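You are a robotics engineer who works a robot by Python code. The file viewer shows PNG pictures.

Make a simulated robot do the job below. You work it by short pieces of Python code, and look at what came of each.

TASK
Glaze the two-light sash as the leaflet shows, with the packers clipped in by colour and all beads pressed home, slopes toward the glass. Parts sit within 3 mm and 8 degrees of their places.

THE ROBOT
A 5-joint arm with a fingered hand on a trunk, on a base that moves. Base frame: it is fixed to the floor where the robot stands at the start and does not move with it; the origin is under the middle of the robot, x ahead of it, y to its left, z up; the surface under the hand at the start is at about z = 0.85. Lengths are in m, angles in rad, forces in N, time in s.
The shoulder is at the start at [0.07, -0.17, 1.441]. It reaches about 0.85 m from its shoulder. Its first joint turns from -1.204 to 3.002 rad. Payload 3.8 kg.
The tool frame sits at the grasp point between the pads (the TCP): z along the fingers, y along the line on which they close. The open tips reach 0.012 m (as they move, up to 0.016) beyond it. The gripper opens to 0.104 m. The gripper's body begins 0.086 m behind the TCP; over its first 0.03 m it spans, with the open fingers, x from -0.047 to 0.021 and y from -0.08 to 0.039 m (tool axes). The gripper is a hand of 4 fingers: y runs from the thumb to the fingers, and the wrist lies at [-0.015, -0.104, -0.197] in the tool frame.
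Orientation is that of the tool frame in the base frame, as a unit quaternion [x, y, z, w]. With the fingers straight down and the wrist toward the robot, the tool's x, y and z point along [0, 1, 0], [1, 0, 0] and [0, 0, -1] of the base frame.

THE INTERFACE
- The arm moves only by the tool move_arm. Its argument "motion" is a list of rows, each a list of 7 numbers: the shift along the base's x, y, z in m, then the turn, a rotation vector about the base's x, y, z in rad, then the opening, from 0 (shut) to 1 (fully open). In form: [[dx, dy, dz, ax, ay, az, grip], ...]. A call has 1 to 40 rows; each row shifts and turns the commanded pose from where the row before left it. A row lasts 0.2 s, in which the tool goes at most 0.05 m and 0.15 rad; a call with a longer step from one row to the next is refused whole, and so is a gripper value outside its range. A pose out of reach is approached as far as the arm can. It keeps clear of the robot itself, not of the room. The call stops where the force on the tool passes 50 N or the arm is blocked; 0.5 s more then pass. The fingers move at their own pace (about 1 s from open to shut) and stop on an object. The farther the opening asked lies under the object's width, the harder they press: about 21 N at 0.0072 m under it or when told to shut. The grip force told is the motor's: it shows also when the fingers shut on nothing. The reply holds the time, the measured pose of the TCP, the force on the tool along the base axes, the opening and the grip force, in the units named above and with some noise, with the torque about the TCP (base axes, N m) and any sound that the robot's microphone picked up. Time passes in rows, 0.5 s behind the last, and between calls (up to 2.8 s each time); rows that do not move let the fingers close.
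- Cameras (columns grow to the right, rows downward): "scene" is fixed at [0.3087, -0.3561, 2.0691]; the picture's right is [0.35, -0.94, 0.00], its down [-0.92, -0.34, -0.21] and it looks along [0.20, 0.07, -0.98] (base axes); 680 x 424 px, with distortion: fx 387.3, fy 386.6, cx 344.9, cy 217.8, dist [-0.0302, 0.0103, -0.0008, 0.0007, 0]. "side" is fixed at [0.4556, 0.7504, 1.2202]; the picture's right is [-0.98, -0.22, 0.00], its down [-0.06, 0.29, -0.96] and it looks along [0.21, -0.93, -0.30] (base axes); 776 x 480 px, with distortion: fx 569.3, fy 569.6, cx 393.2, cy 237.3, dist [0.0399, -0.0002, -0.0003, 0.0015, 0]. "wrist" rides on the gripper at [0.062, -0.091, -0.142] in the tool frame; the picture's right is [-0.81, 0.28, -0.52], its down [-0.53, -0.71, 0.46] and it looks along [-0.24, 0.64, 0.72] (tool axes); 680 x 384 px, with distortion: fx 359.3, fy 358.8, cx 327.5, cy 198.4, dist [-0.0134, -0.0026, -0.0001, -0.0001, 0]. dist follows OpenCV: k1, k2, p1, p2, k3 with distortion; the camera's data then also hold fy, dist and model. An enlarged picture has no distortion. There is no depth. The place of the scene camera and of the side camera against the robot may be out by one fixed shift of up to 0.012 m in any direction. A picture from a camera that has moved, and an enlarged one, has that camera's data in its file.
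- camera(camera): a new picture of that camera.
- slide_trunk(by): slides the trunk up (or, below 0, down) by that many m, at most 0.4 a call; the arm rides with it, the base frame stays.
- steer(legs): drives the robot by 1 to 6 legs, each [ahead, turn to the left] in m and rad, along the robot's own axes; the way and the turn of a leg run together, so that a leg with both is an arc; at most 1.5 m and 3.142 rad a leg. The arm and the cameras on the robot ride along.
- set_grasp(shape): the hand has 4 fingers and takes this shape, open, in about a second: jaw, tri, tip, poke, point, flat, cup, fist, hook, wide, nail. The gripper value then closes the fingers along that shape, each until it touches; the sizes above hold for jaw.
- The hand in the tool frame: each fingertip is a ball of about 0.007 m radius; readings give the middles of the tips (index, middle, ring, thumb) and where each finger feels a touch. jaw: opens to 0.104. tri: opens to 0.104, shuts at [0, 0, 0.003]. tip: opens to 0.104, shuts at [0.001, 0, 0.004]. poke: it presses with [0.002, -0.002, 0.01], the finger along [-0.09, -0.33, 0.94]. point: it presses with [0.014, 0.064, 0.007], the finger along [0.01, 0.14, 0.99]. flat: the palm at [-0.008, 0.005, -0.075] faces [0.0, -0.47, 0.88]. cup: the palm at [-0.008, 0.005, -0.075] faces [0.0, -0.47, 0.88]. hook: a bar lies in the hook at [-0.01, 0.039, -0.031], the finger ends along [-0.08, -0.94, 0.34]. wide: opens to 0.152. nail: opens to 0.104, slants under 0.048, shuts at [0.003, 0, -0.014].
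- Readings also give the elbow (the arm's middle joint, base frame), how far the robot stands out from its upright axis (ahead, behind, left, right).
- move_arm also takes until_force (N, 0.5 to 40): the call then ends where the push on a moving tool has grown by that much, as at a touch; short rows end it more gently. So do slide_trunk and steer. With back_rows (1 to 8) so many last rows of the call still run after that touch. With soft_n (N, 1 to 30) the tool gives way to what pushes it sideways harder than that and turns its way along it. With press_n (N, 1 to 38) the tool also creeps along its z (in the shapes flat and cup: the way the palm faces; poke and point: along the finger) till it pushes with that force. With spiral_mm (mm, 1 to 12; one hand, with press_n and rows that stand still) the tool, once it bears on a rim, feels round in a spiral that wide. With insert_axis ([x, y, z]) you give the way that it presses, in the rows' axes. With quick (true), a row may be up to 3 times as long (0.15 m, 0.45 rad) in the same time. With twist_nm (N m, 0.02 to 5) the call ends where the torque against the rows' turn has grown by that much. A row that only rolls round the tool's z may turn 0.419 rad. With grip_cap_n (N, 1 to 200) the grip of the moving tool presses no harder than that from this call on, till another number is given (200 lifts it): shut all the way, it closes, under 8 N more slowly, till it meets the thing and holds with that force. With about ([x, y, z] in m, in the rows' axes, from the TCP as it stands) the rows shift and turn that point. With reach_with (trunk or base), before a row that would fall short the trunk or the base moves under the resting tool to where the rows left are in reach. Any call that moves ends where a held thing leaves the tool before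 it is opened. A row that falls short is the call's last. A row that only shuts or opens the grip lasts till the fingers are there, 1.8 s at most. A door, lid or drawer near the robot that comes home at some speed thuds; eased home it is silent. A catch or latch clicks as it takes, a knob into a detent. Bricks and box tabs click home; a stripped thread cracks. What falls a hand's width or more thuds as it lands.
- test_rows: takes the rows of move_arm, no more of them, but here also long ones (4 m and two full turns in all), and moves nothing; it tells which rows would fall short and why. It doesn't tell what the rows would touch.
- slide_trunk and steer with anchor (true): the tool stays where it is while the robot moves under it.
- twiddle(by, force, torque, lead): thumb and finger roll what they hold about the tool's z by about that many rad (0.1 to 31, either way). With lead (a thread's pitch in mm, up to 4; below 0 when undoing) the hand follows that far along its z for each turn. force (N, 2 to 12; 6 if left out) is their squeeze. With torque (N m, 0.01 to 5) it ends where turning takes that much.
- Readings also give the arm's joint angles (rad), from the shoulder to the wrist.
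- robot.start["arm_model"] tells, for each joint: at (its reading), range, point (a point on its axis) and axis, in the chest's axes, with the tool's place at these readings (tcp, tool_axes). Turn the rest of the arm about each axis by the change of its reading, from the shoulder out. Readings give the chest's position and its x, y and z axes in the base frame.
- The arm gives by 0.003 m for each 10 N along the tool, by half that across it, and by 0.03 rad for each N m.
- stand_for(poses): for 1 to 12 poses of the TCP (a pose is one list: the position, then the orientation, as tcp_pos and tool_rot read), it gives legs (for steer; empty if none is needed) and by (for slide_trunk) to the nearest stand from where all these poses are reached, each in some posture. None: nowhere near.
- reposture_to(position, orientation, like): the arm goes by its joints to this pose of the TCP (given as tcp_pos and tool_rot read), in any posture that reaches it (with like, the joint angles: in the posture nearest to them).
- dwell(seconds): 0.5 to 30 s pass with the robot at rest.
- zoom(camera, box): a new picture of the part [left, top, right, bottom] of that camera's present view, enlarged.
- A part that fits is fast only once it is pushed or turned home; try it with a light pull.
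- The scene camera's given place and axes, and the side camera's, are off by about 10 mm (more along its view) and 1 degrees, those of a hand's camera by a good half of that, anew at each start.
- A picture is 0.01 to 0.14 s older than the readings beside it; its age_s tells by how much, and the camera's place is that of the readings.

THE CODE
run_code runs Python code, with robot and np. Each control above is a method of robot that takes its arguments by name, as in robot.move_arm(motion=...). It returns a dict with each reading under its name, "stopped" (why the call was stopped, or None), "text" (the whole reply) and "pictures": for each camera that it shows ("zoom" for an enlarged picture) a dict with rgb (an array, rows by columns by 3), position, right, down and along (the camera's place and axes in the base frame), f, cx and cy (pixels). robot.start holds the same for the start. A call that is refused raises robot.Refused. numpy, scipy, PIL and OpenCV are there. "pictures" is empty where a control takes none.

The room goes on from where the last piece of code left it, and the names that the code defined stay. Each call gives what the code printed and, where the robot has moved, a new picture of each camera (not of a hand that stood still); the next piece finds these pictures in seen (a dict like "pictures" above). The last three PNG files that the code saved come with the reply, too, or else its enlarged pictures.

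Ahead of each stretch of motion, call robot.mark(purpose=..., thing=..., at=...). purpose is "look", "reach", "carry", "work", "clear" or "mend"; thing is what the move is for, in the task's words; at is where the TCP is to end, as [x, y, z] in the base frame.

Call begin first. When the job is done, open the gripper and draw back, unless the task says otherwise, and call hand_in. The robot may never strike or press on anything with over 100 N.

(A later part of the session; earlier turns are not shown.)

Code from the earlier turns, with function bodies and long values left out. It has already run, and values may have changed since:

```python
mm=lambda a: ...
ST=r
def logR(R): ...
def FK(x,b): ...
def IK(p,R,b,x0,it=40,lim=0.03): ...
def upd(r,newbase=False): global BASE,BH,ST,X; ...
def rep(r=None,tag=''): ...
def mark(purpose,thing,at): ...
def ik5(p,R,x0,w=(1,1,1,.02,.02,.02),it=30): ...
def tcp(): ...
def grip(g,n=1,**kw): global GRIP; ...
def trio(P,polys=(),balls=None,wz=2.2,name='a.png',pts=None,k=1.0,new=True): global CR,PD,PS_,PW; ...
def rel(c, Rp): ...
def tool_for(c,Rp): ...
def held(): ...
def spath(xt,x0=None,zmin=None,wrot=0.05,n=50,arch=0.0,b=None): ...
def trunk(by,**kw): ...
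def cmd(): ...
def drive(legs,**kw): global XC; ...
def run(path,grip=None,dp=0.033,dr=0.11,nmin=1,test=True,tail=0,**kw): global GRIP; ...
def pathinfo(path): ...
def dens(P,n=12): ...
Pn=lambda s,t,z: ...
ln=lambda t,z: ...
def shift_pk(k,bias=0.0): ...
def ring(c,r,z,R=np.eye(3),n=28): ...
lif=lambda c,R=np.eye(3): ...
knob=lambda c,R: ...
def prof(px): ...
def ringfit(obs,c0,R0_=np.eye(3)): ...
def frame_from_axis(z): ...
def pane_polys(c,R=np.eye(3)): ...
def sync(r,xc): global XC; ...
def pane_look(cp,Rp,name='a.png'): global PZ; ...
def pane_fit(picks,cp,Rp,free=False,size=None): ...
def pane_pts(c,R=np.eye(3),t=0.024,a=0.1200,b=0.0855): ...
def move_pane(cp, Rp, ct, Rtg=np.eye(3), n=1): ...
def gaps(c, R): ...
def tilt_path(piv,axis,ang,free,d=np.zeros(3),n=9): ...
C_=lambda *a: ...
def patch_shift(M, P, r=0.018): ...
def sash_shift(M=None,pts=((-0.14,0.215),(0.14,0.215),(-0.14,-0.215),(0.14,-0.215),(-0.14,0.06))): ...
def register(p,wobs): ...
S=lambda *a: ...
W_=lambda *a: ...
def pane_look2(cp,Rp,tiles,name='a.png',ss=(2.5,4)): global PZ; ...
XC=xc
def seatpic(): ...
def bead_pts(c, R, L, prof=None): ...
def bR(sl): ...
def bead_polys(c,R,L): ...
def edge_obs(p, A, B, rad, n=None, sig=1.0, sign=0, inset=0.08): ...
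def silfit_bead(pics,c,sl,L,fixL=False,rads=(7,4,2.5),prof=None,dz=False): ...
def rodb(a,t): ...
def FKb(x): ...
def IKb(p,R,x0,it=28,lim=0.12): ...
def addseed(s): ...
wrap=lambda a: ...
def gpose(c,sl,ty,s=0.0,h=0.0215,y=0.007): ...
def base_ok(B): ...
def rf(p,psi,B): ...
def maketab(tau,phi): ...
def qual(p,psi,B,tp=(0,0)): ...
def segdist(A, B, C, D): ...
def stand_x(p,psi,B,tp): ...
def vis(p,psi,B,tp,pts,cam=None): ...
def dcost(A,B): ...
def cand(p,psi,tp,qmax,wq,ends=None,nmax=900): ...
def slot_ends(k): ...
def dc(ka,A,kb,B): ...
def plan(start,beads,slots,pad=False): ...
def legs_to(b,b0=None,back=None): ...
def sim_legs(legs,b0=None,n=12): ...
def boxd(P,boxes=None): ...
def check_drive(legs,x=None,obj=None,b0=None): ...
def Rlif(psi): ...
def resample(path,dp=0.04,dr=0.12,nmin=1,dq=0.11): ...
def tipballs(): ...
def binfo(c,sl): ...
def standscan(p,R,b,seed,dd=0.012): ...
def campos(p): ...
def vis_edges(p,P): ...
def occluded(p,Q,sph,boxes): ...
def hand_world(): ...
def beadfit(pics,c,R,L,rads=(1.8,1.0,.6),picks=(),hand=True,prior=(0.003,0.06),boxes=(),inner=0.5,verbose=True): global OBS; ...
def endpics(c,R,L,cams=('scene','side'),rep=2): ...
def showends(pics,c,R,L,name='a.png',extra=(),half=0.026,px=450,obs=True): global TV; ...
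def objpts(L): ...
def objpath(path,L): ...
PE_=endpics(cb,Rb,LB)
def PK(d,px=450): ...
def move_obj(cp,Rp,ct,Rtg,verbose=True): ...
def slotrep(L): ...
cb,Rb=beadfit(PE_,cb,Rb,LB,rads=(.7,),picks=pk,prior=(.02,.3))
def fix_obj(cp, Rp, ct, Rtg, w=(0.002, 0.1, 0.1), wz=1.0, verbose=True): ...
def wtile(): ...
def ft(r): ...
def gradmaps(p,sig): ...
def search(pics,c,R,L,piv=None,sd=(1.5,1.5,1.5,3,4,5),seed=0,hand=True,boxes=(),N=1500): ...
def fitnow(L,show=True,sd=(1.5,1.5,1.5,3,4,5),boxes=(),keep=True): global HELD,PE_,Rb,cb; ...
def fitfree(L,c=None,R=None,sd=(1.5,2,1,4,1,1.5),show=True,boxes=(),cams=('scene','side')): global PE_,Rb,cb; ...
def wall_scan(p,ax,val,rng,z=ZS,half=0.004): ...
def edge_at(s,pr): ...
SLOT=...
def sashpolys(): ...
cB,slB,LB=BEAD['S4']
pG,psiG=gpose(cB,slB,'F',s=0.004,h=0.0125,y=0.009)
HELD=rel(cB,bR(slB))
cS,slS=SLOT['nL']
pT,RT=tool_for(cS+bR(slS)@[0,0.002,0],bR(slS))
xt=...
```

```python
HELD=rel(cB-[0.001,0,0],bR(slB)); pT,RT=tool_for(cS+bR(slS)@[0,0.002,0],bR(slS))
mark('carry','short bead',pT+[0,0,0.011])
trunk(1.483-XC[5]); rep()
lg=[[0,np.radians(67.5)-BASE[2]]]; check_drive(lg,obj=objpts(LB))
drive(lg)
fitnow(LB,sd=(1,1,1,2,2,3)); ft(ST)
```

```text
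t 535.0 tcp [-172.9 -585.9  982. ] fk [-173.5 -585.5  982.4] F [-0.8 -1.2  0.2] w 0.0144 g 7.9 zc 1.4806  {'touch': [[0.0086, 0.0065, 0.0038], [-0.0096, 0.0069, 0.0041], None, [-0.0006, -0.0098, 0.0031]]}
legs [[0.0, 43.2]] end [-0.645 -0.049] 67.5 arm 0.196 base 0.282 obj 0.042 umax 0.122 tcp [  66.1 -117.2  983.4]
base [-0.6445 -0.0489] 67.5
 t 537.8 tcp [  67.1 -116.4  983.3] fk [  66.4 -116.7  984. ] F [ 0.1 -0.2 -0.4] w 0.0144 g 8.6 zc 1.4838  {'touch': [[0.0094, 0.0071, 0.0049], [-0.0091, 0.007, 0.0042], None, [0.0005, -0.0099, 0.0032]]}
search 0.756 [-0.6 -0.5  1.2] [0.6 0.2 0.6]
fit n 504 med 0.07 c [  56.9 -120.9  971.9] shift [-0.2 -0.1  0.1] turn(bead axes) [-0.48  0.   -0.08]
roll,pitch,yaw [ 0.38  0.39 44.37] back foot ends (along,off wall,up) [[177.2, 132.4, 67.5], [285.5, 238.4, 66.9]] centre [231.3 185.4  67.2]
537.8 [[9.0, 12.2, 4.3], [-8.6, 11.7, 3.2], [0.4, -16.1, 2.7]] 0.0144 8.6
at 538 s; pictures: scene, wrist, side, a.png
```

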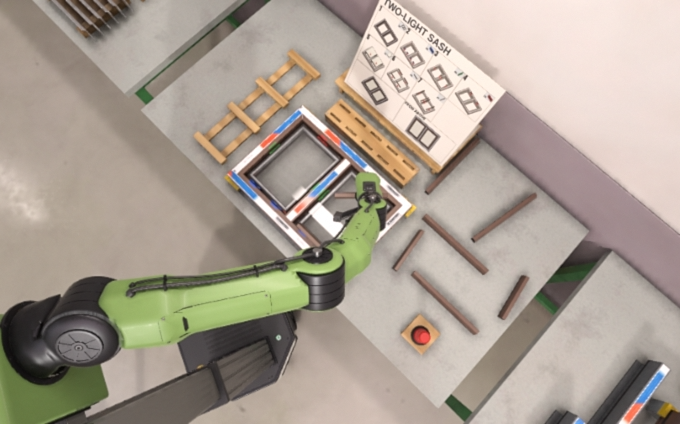

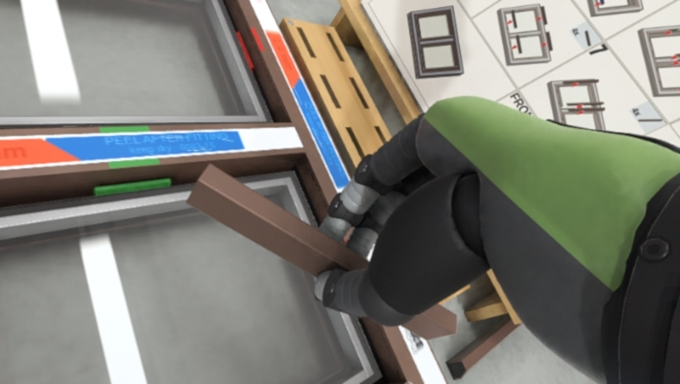

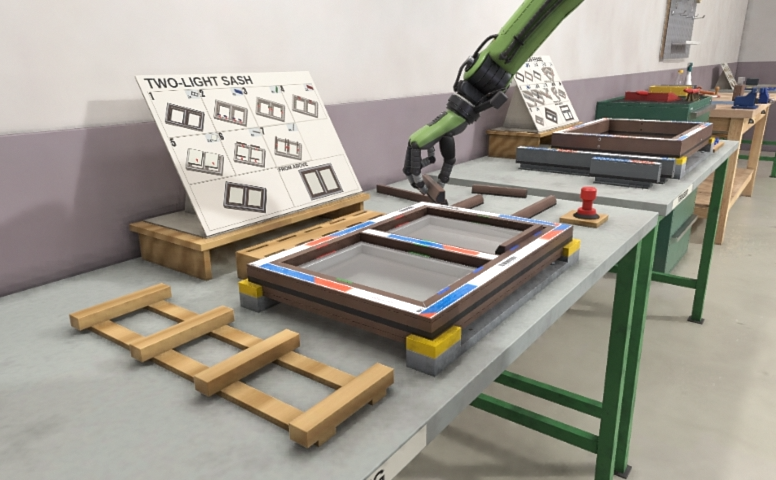

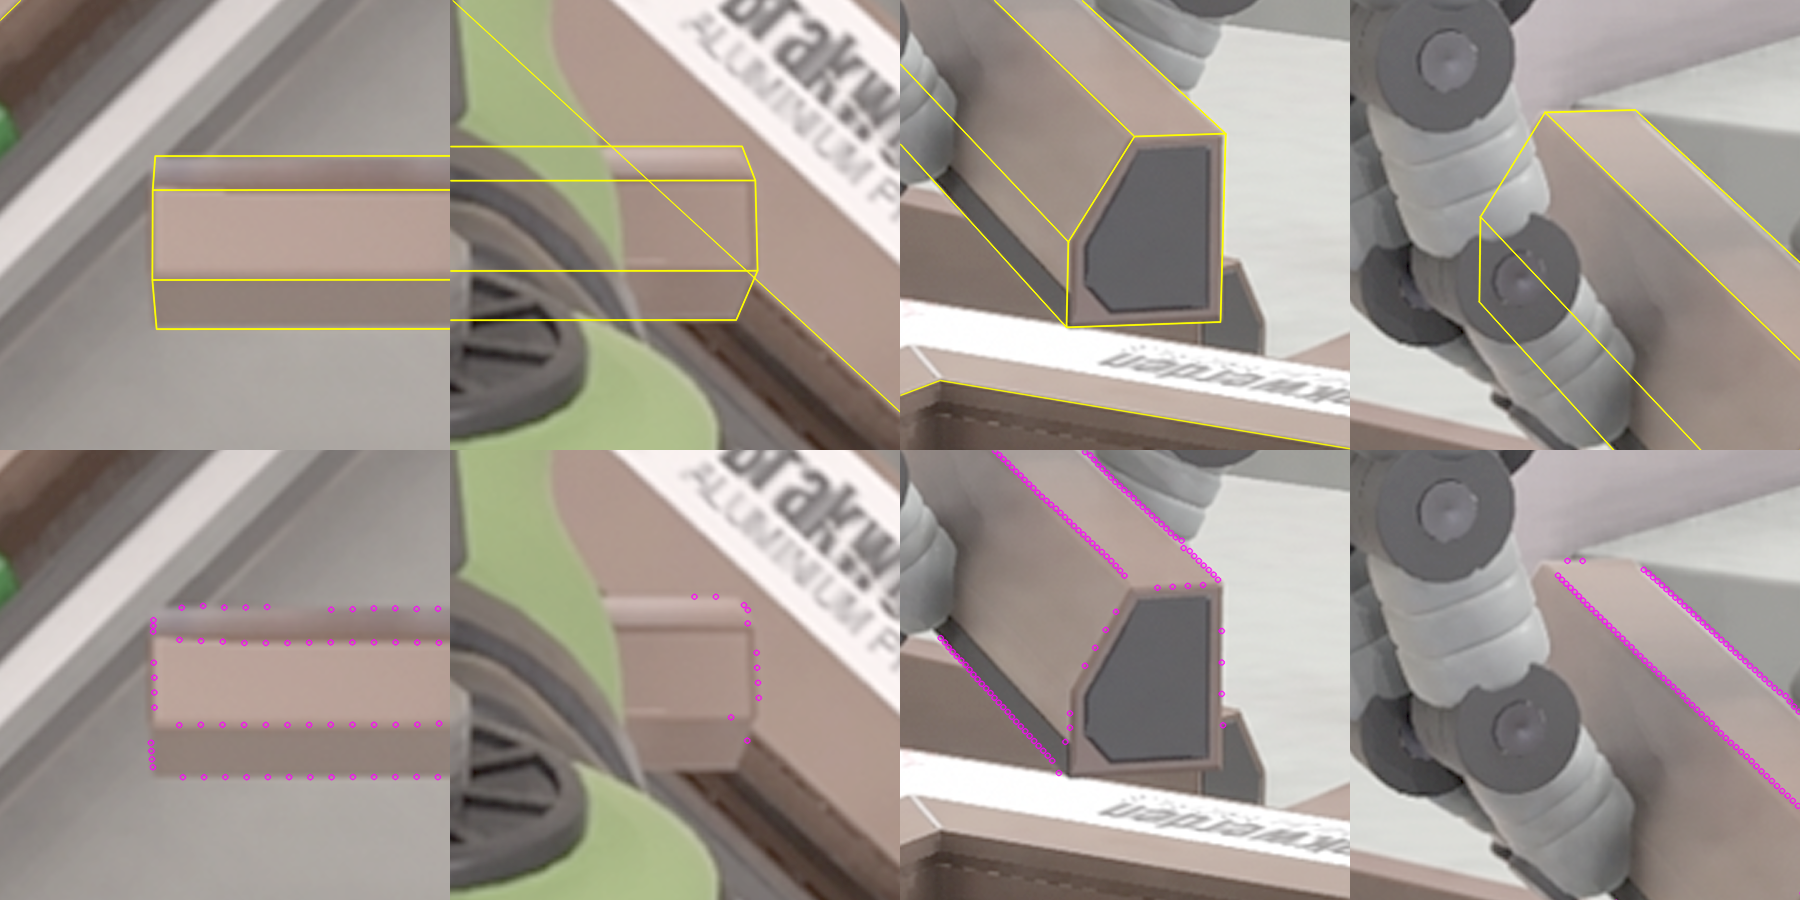

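```python
pT,RT=tool_for(cS+bR(slS)@[0,0.002,0],bR(slS)); xt,e=IK(pT,RT,BASE,np.array([-0.33,0.68,1.94,-1.45,1.46,1.41])); print(xt.round(3),e)
path=spath(xt,XC,zmin=0.97); print(pathinfo(path),objpath(path,LB))
assert objpath(path,LB)[0]>0.94
run(path); rep()
trunk(0.9245-held()[0][2]); rep()
fitnow(LB,sd=(1,1,1,2,2,3)); ft(ST); binfo(cS,slS)
```

```text
[-0.32   0.679  1.93  -1.453  1.463  1.408] 3.163438756854438e-10
{'zmin': 0.972, 'zmax': 0.992, 'end': [-116.3, 106.7, 991.7], 'clear': 0.182, 'tilt': 5.0, 'jump': 0.038} [0.96  0.042]
   band -4.0..3.5 mm
 t 541.7 tcp [-115.9  105.5  989.3] fk [-116.2  105.2  989.9] F [ 0.3  0.7 -0.1] w 0.0144 g 8.1 zc 1.4839  {'touch': [[0.0086, 0.0074, 0.0046], [-0.0086, 0.007, 0.0048], None, [0.0001, -0.0103, 0.0028]]}
 t 542.9 tcp [-115.4  106.6  936.7] fk [-116.1  105.6  936.5] F [-0.1  0.4 -0.4] w 0.0144 g 7.6 zc 1.4301  {'touch': [[0.0083, 0.0071, 0.0048], [-0.0096, 0.0071, 0.0047], None, [0.0005, -0.0098, 0.003]]}
search 0.873 [-0.  -1.1  1. ] [-0.3 -0.3 -0.1]
fit n 406 med 0.1 c [-127.3  110.4  926.1] shift [-0.2  0.6  0.2] turn(bead axes) [0.41 0.37 0.14]
roll,pitch,yaw [0.07 0.06 0.24] back foot ends (along,off wall,up) [[-75.8, 0.9, 21.5], [75.8, 1.5, 21.3]] centre [ 0.   1.2 21.4]
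542.9 [[9.0, 12.2, 4.3], [-8.6, 11.7, 3.2], [0.4, -16.1, 2.7]] 0.0144 7.6
tips in bead frame [[-5.0, 25.3, 27.6], [12.6, 24.7, 28.8], [3.3, -3.0, 29.4]] tcp [ 4.3 12.7 31.9]
at 543 s; pictures: scene, wrist, side, a.png
```

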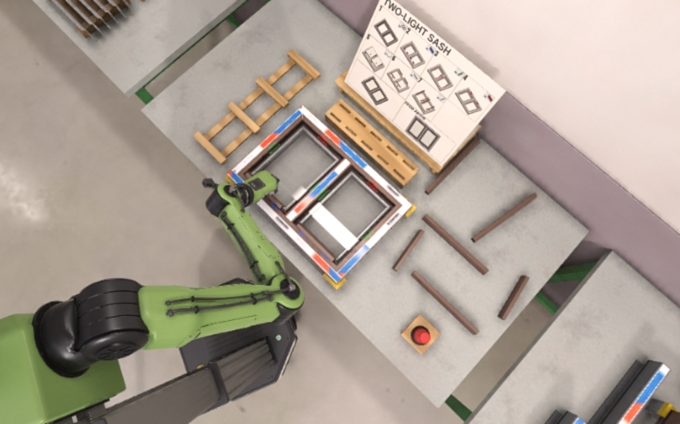

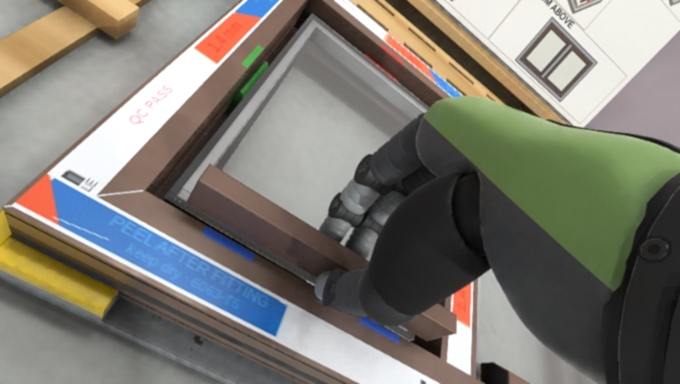

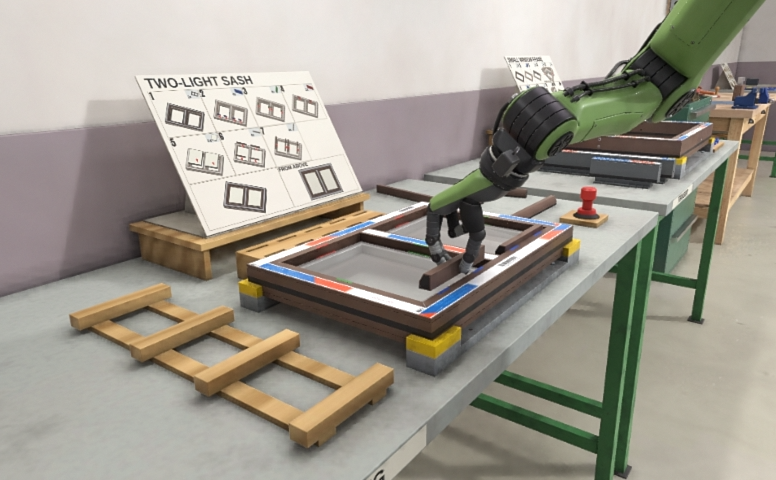

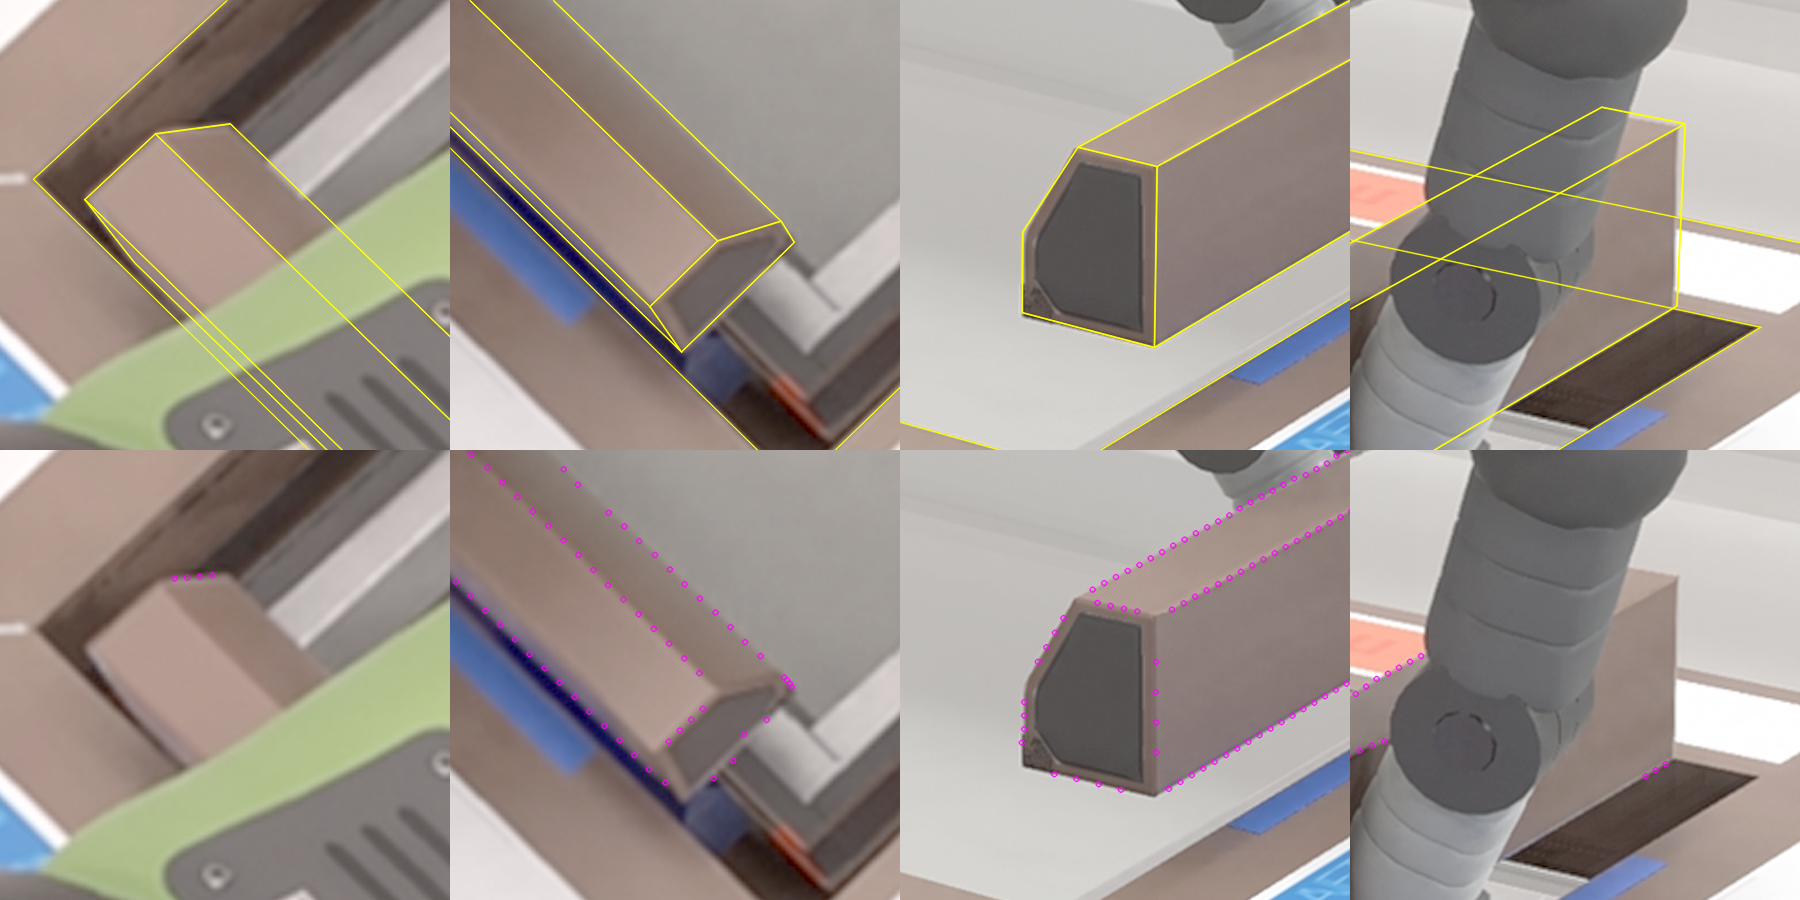

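```python
trunk(-0.011,until_force=4); rep()
fitnow(LB,sd=(.7,.7,.7,2,1,1)); ft(ST); binfo(cS,slS)
```

```text
t 544.2 tcp [-116.8  105.7  928.9] fk [-116.3  105.6  928.9] F [ 1.6 -0.3  2.6] w 0.0138 g 8.0 zc 1.4225 the force on the tool changed by as much as was asked; the commanded pose is now the measured one {'touch': [[0.009, 0.0067, 0.0039], [-0.0084, 0.0085, 0.0044], None, [0.0001, -0.0129, 0.0056]]}
search 0.874 [-0.4  0.8  0.1] [-0.4  0.   0.8]
fit n 385 med 0.07 c [-127.4  110.4  918.6] shift [ 0.   0.2 -0. ] turn(bead axes) [-0.53  0.03  0.09]
roll,pitch,yaw [-0.91  0.2   1.08] back foot ends (along,off wall,up) [[-75.7, -0.3, 14.1], [75.8, 2.5, 13.6]] centre [ 0.   1.1 13.9]
544.2 [[9.0, 12.2, 4.3], [-8.6, 11.7, 3.2], [0.4, -16.1, 2.7]] 0.0138 8.0
tips in bead frame [[-4.1, 24.0, 19.8], [13.5, 23.3, 21.0], [4.2, -4.4, 21.6]] tcp [ 4.8 12.  24.2]
at 544 s; pictures: scene, wrist, side, a.png
```

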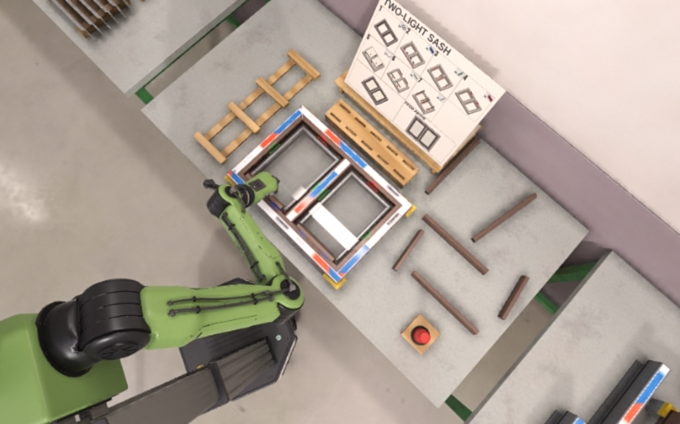

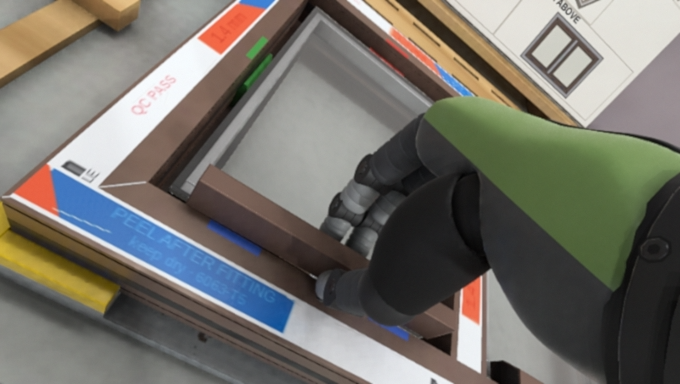

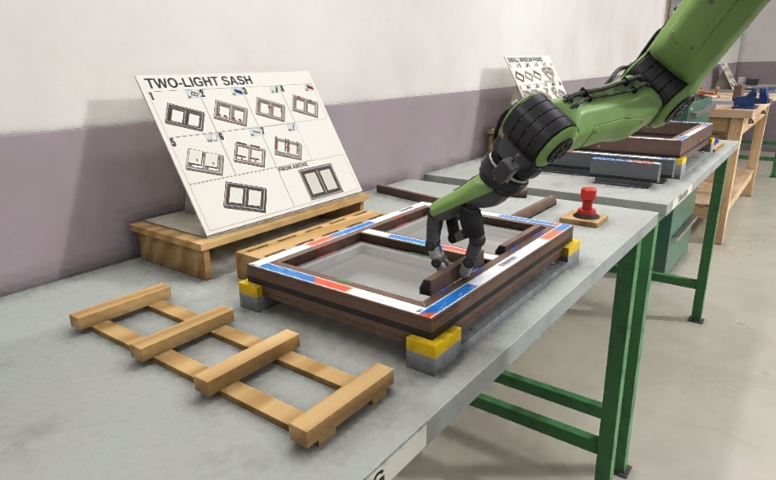

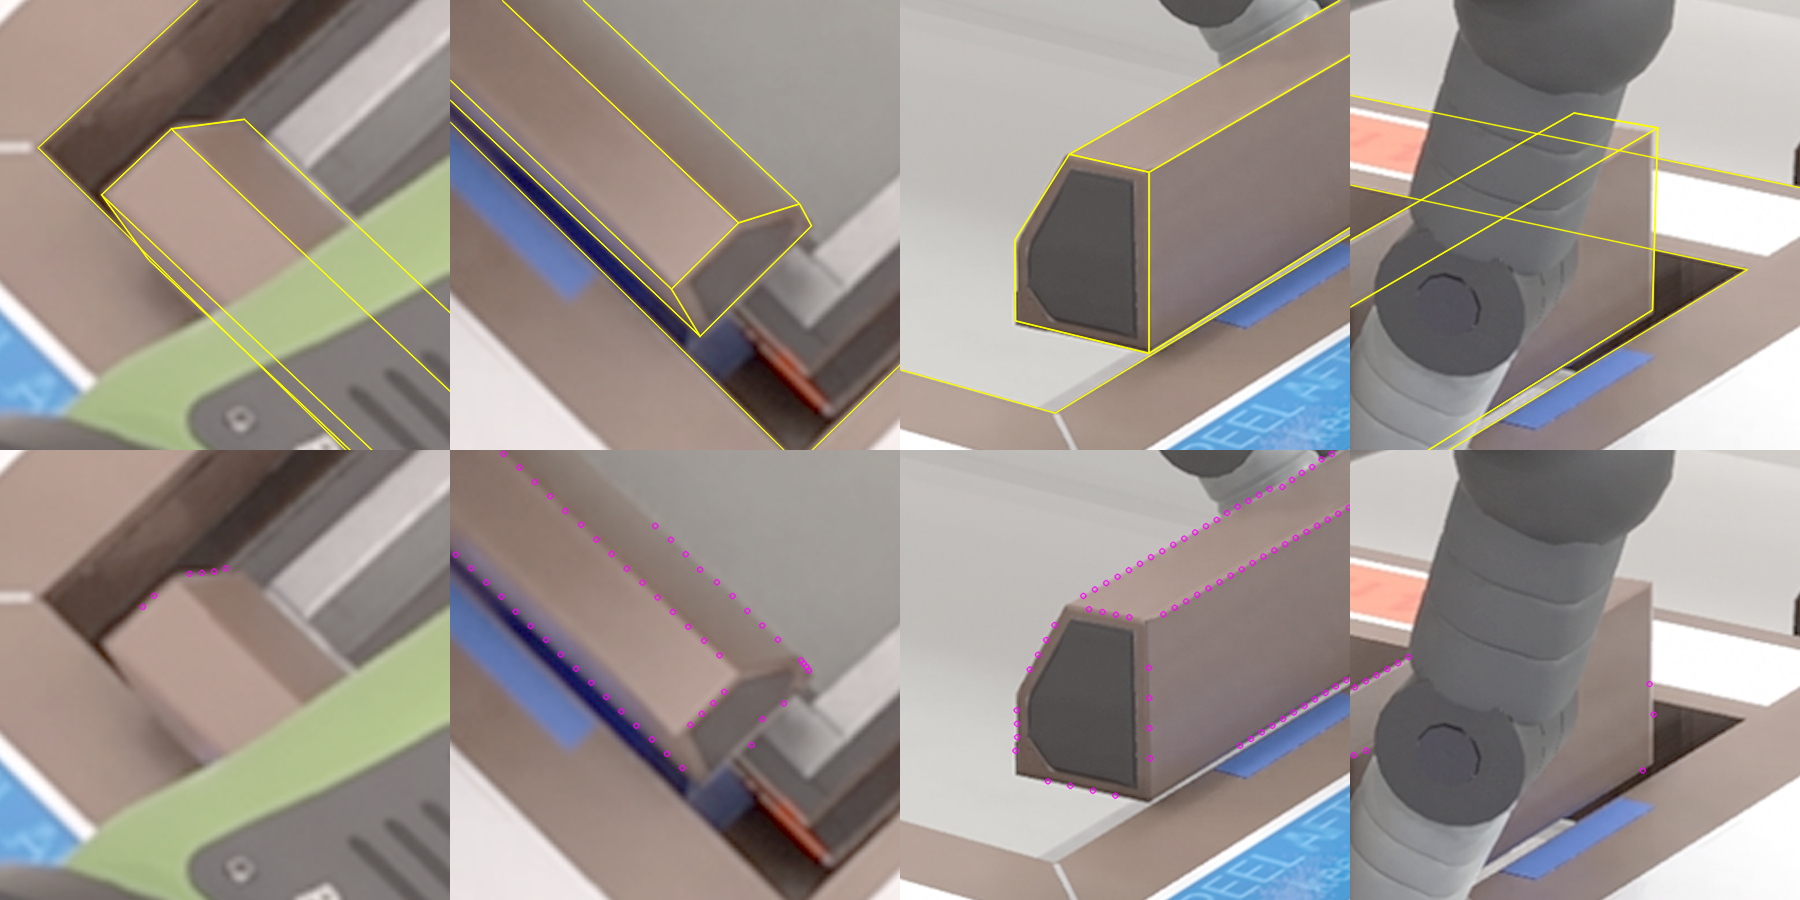

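```python
path=fix_obj(cb,Rb,cb+bR(slS)@[0,0.0011,0.0003],bR(slS),(.005,.02,.1),1); run(path,nmin=1); rep()
fitnow(LB,sd=(.7,.7,.7,1,1,1))
```

```text
q [-0.32  0.68  1.92 -1.46  1.47] err [ 0. -0.  0.] rot err [-1.01  0.02  0.  ] tcp move [ 1.  -0.2  0.3] zmin 918.0
 t 544.9 tcp [-114.3  106.5  931.2] fk [-114.7  106.6  930.4] F [-0.7  0.4 -0.1] w 0.0137 g 7.9 zc 1.4233  {'touch': [[0.0097, 0.0075, 0.0047], [-0.0076, 0.0069, 0.0032], None, [0.0013, -0.0125, 0.0043]]}
search 0.777 [-0.  -1.2 -1.5] [ 2.4 -1.  -1.5]
fit n 378 med 0.11 c [-126.   111.3  918.2] shift [-0.1 -0.4 -0.2] turn(bead axes) [-1.04 -0.1  -0.33]
roll,pitch,yaw [ 0.52 -0.77 -1.86] back foot ends (along,off wall,up) [[-76.6, 5.0, 12.5], [74.9, 0.0, 14.5]] centre [-0.8  2.5 13.5]
at 545 s; pictures: scene, wrist, side, a.png
```

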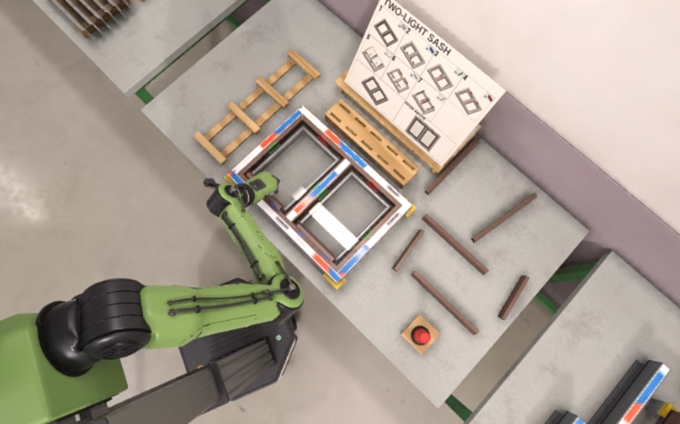

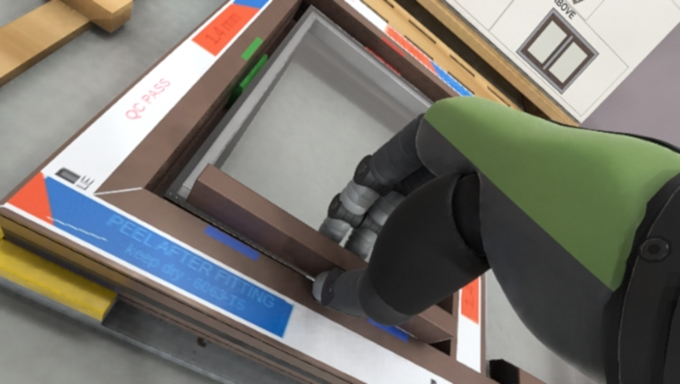

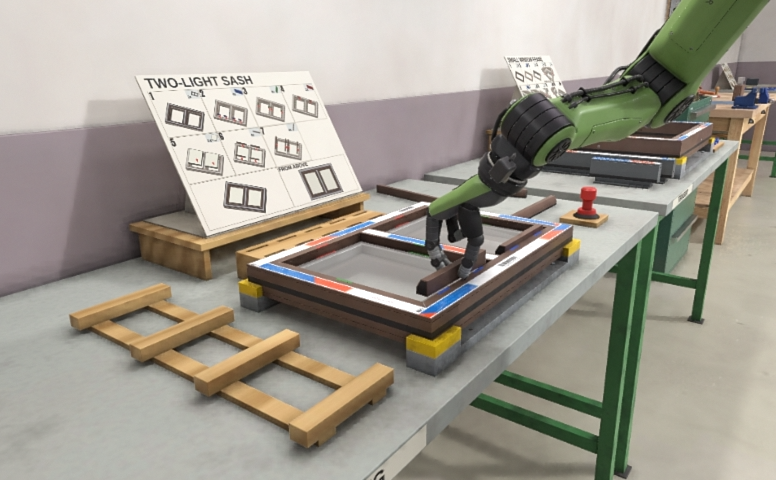

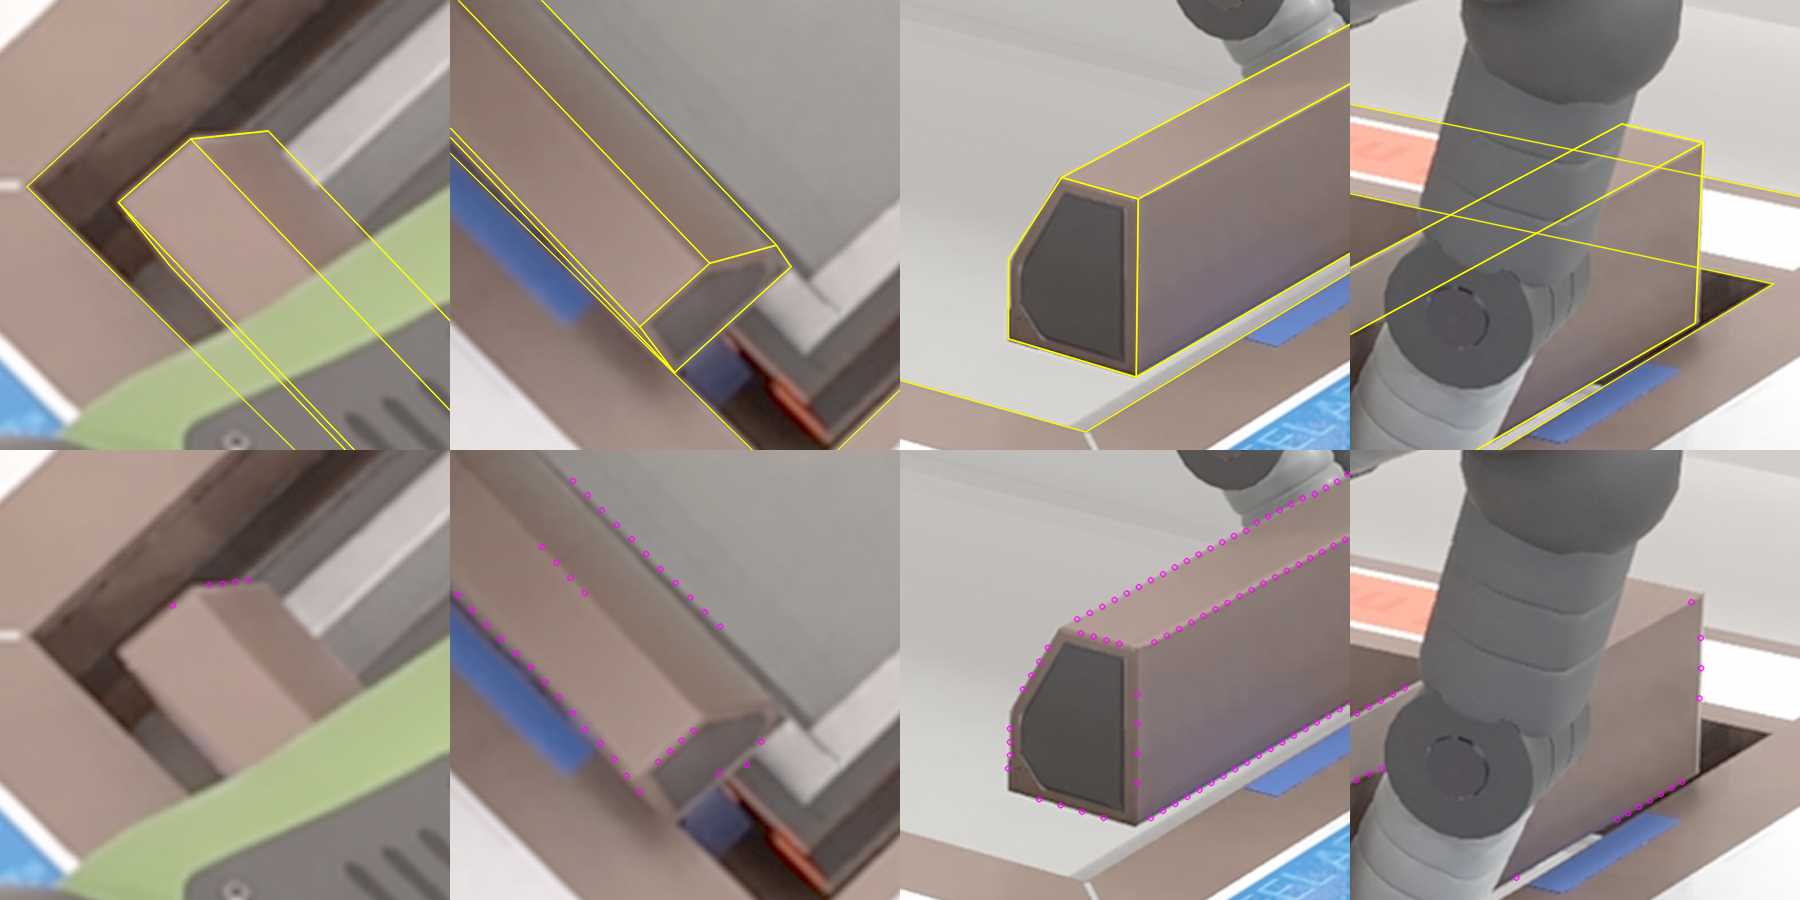

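```python
path=fix_obj(cb,Rb,cb+bR(slS)@[0.0005,0.0006,0.0],bR(slS-0.6),(.005,.02,.1),1); run(path,nmin=1); rep()
fitnow(LB,sd=(.7,.7,.7,1,1,1))
```

```text
q [-0.34  0.69  1.93 -1.42  1.48] err [-0.  0. -0.] rot err [ 0.96 -0.01 -0.  ] tcp move [ 0.6 -0.4  0. ] zmin 917.2
 t 545.5 tcp [-114.   106.1  931.7] fk [-113.9  106.2  931.2] F [-0.4 -0.2 -0.3] w 0.0141 g 8.0 zc 1.423  {'touch': [[0.0085, 0.0071, 0.0036], [-0.007, 0.0073, 0.0023], None, [0.0004, -0.0114, 0.0026]]}
search 0.931 [-0.2  0.5  0.2] [0.5 0.7 0.7]
fit n 419 med 0.08 c [-124.9  110.8  919.3] shift [-0.  -0.2  0.2] turn(bead axes) [ 0.16 -0.22 -0.01]
roll,pitch,yaw [ 1.51  0.05 -0.08] back foot ends (along,off wall,up) [[-76.1, 3.7, 14.6], [75.4, 3.5, 14.5]] centre [-0.4  3.6 14.6]
at 545 s; pictures: scene, wrist, side, a.png
```

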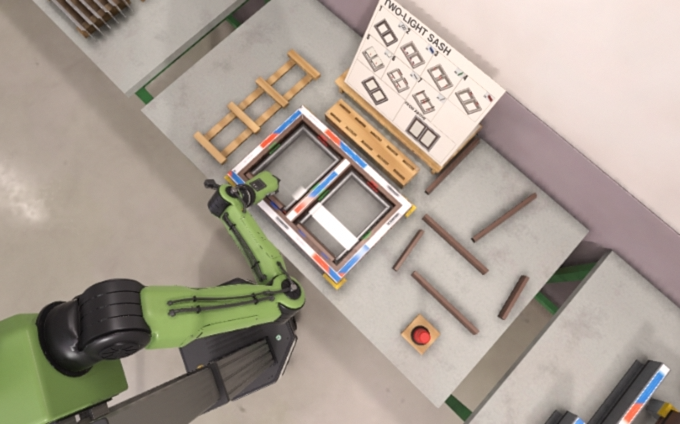

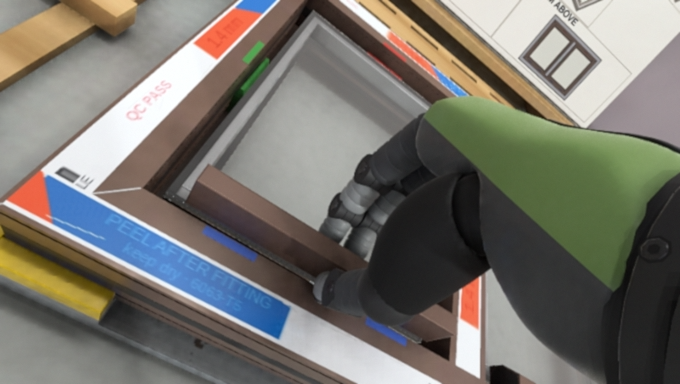

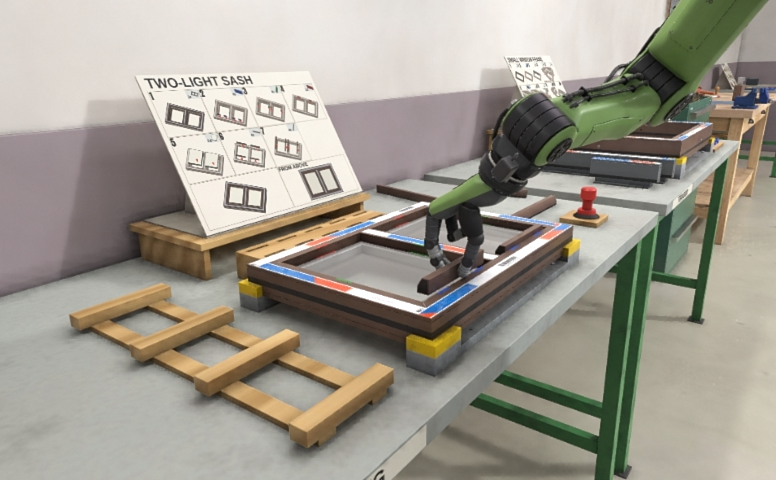

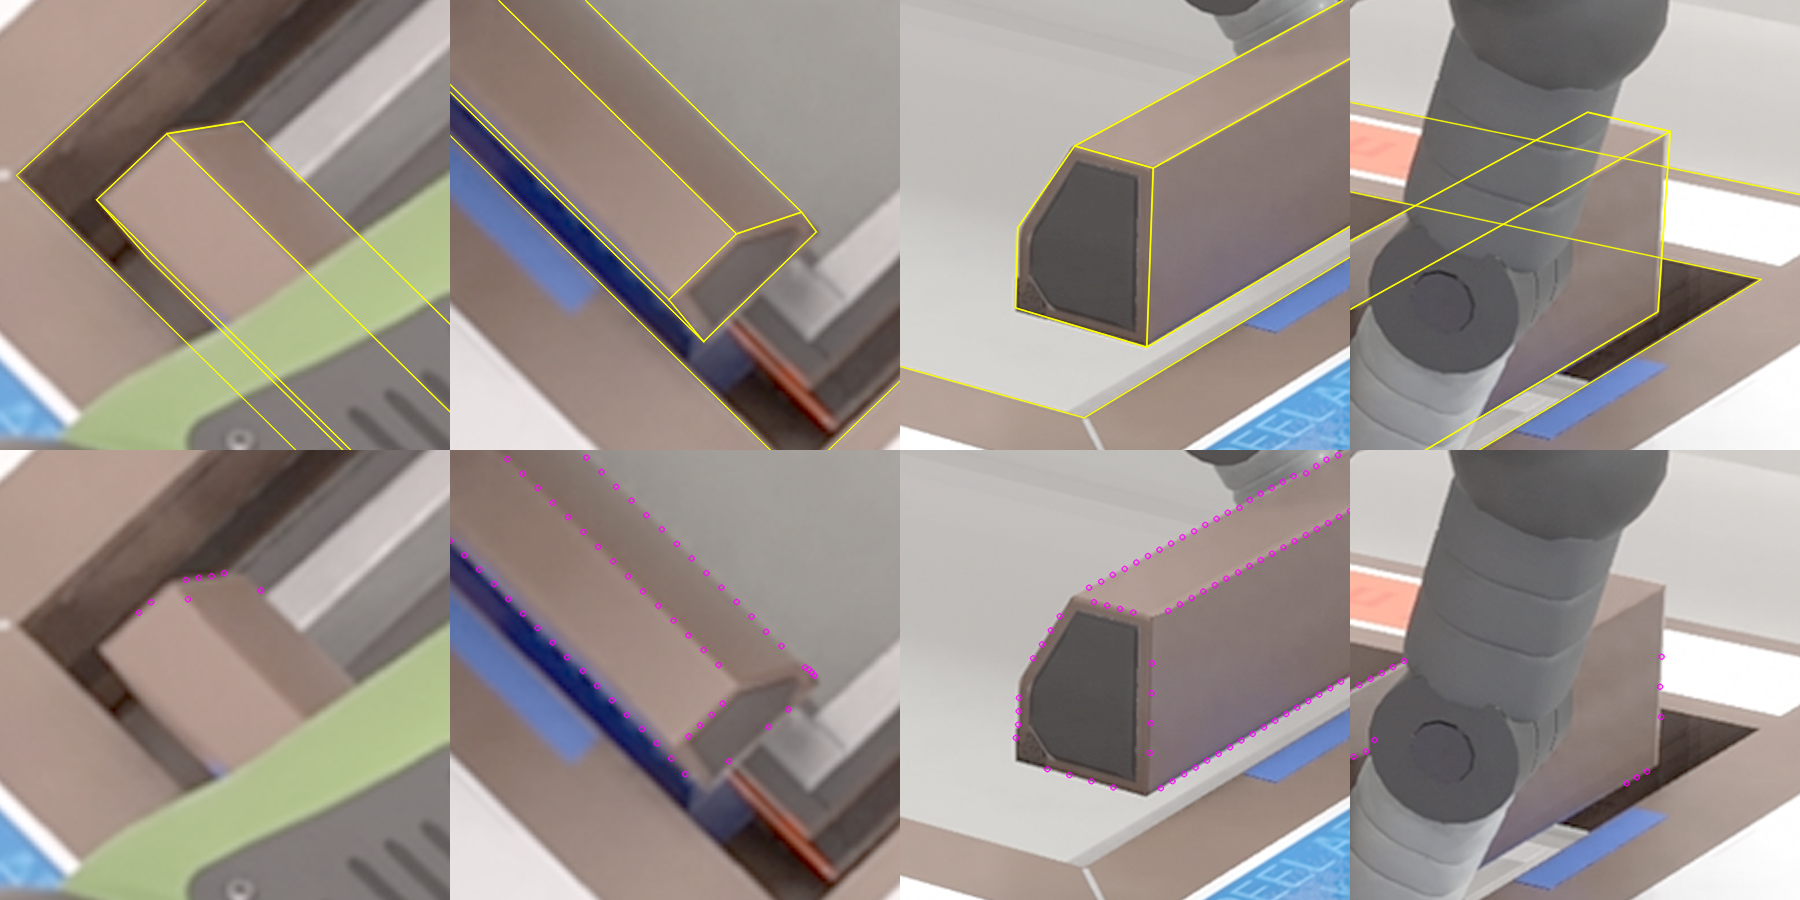

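```python
grip(0.23); rep()
fitfree(LB,cS+bR(slS)@[0,0.0035,0.0005],bR(slS),sd=(1,2,.6,3,.5,1)); binfo(cS,slS)
```

```text
t 546.6 tcp [-114.1  105.8  931.4] fk [-114.   105.3  930.5] F [-0.6 -1.2 -0.3] w 0.0219 g 0.0 zc 1.4234  
search 0.887 [ 0.3  4.  -0. ] [-0.2  0.2  0.9]
fit n 310 med 0.09 c [-121.   109.9  905.6] shift [-0.1 -0.3  0.4] turn(bead axes) [ 0.1  -0.38 -0.16]
roll,pitch,yaw [-0.08 -0.2   0.78] back foot ends (along,off wall,up) [[-75.2, 6.4, 0.6], [76.4, 8.5, 1.2]] centre [0.6 7.5 0.9]
tips in bead frame [[-4.1, 30.0, 23.4], [13.1, 31.3, 23.2], [4.7, -6.5, 23.1]] tcp [ 4.9 14.5 26.3]
at 547 s; pictures: scene, wrist, side, a.png
```

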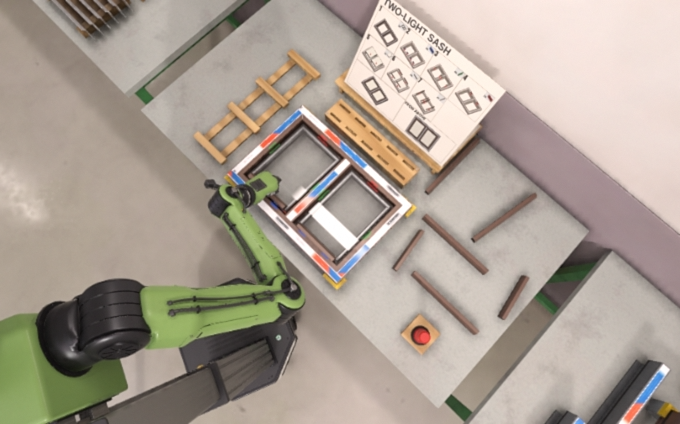

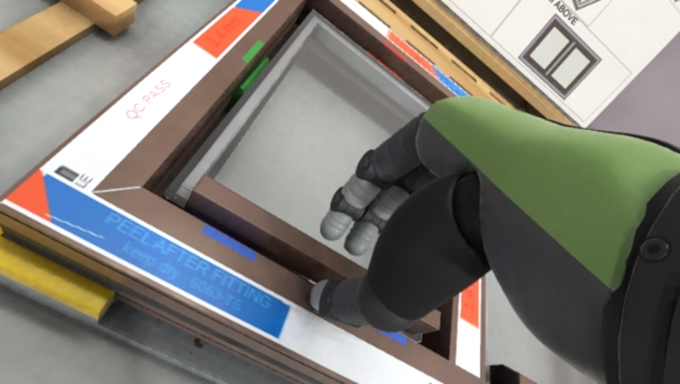

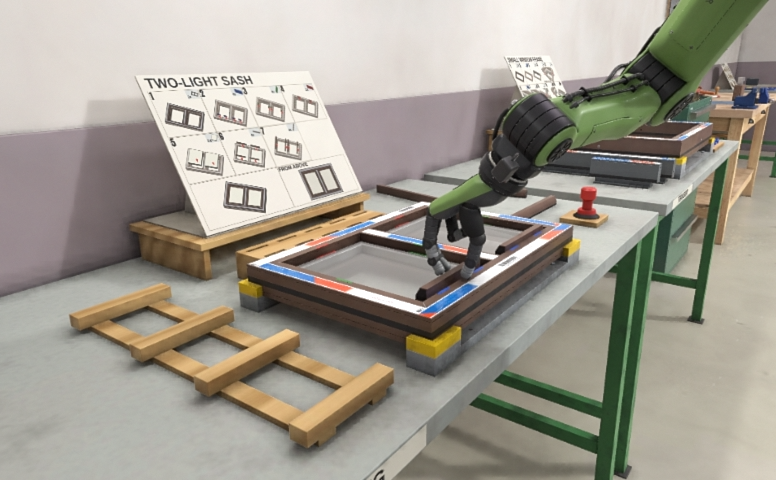

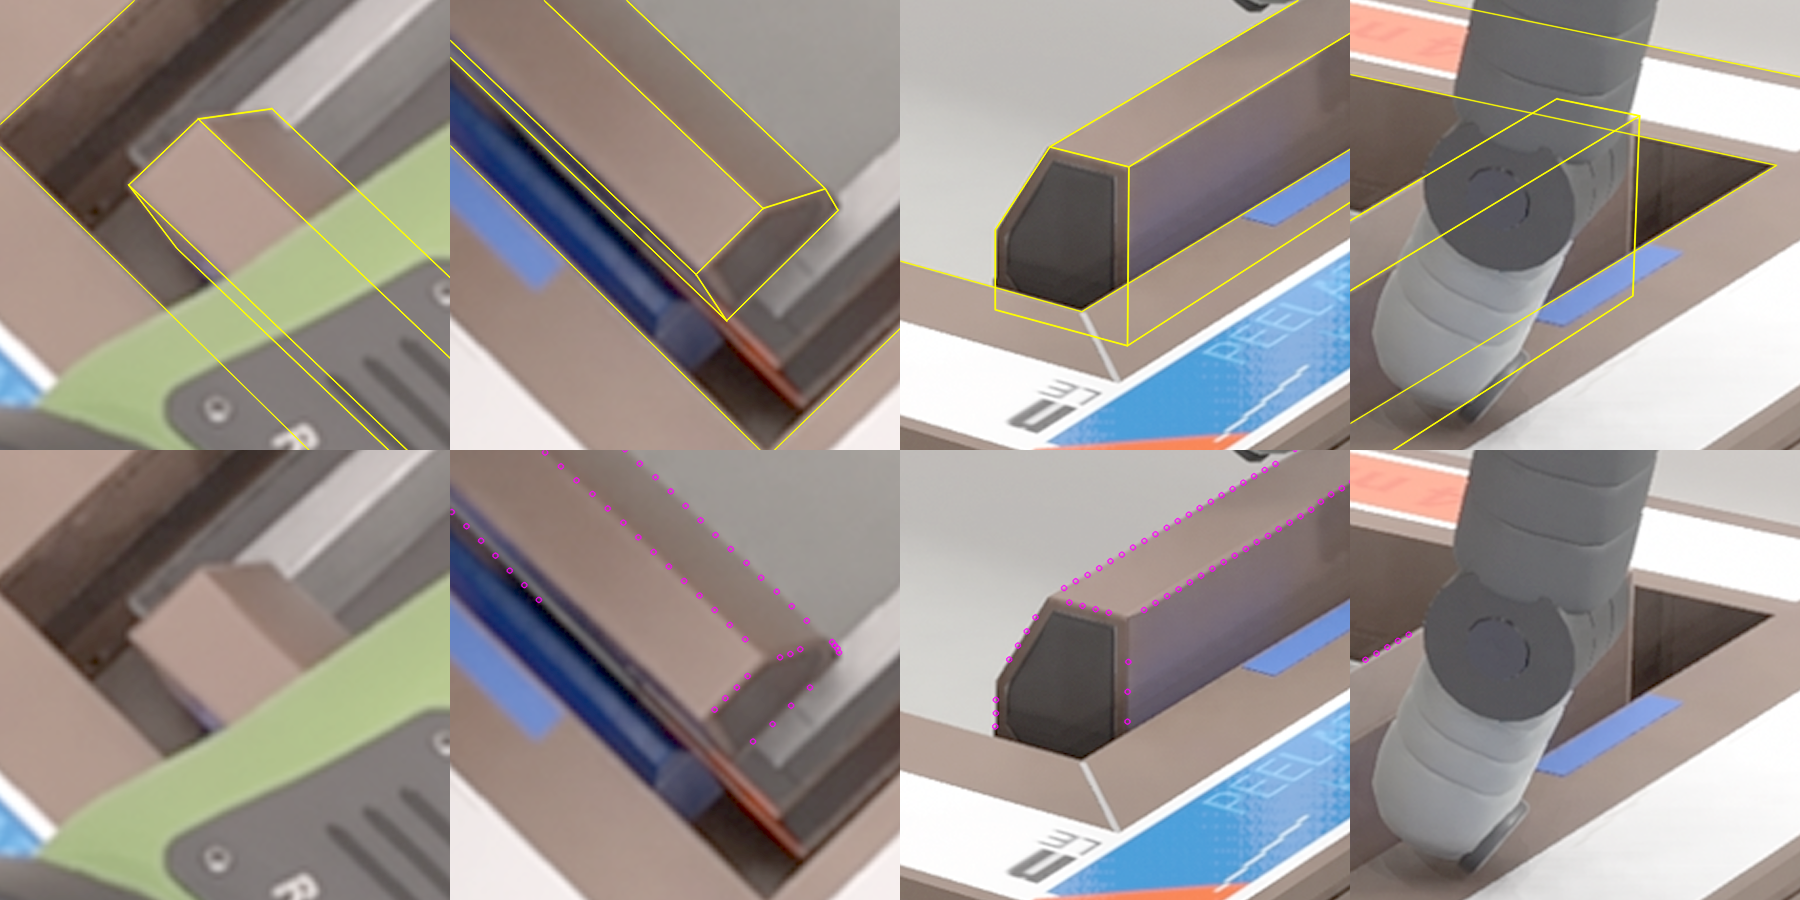

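```python
mark('work','short bead',tcp()+bR(slS)@[-0.003,-0.012,0.001])
def linmove(ds,grip=None,step=0.004,**kw):
    # short straight moves with the trunk fixed; the lean gives way a little
    p,R=cmd(); xs=[XC.copy()]
    for d in ds:
        for t in range(4): p=p+np.array(d)/4; xs.append(ik5(p,R,xs[-1]))
    print('lean change',np.degrees(logR(R.T@FK(xs[-1],BASE)[1])).round(1))
    return run(np.array(xs),grip=grip,dp=step,**kw)
linmove([bR(slS)@[-0.0005,-0.012,0.0005]],until_force=5); rep(); binfo(cS,slS)
fitfree(LB,cS+bR(slS)@[0,0.001,0.0005],bR(slS),sd=(1,1.5,.6,5,.5,1))
```

```text
lean change [ 0.9  0.2 -0.1]
   band -5.0..5.0 mm
 t 548.1 tcp [-125.9  105.4  930.9] fk [-125.2  106.3  930.6] F [-0.1 -0.1 -0.3] w 0.0235 g 0.0 zc 1.4228  
tips in bead frame [[-3.8, 21.5, 22.6], [13.8, 21.6, 22.2], [5.0, -17.1, 24.0]] tcp [ 4.6  2.9 26.1]
search 0.875 [-0.2  2.2 -0.2] [ 4.2  0.  -0.5]
fit n 341 med 0.07 c [-125.1  110.5  904.9] shift [ 0.2 -0.2 -0. ] turn(bead axes) [ 0.6  -0.03  0.11]
roll,pitch,yaw [ 4.75 -0.02 -0.38] back foot ends (along,off wall,up) [[-75.8, 3.9, 0.2], [75.8, 2.9, 0.2]] centre [-0.   3.4  0.2]
at 548 s; pictures: scene, wrist, side, a.png
```

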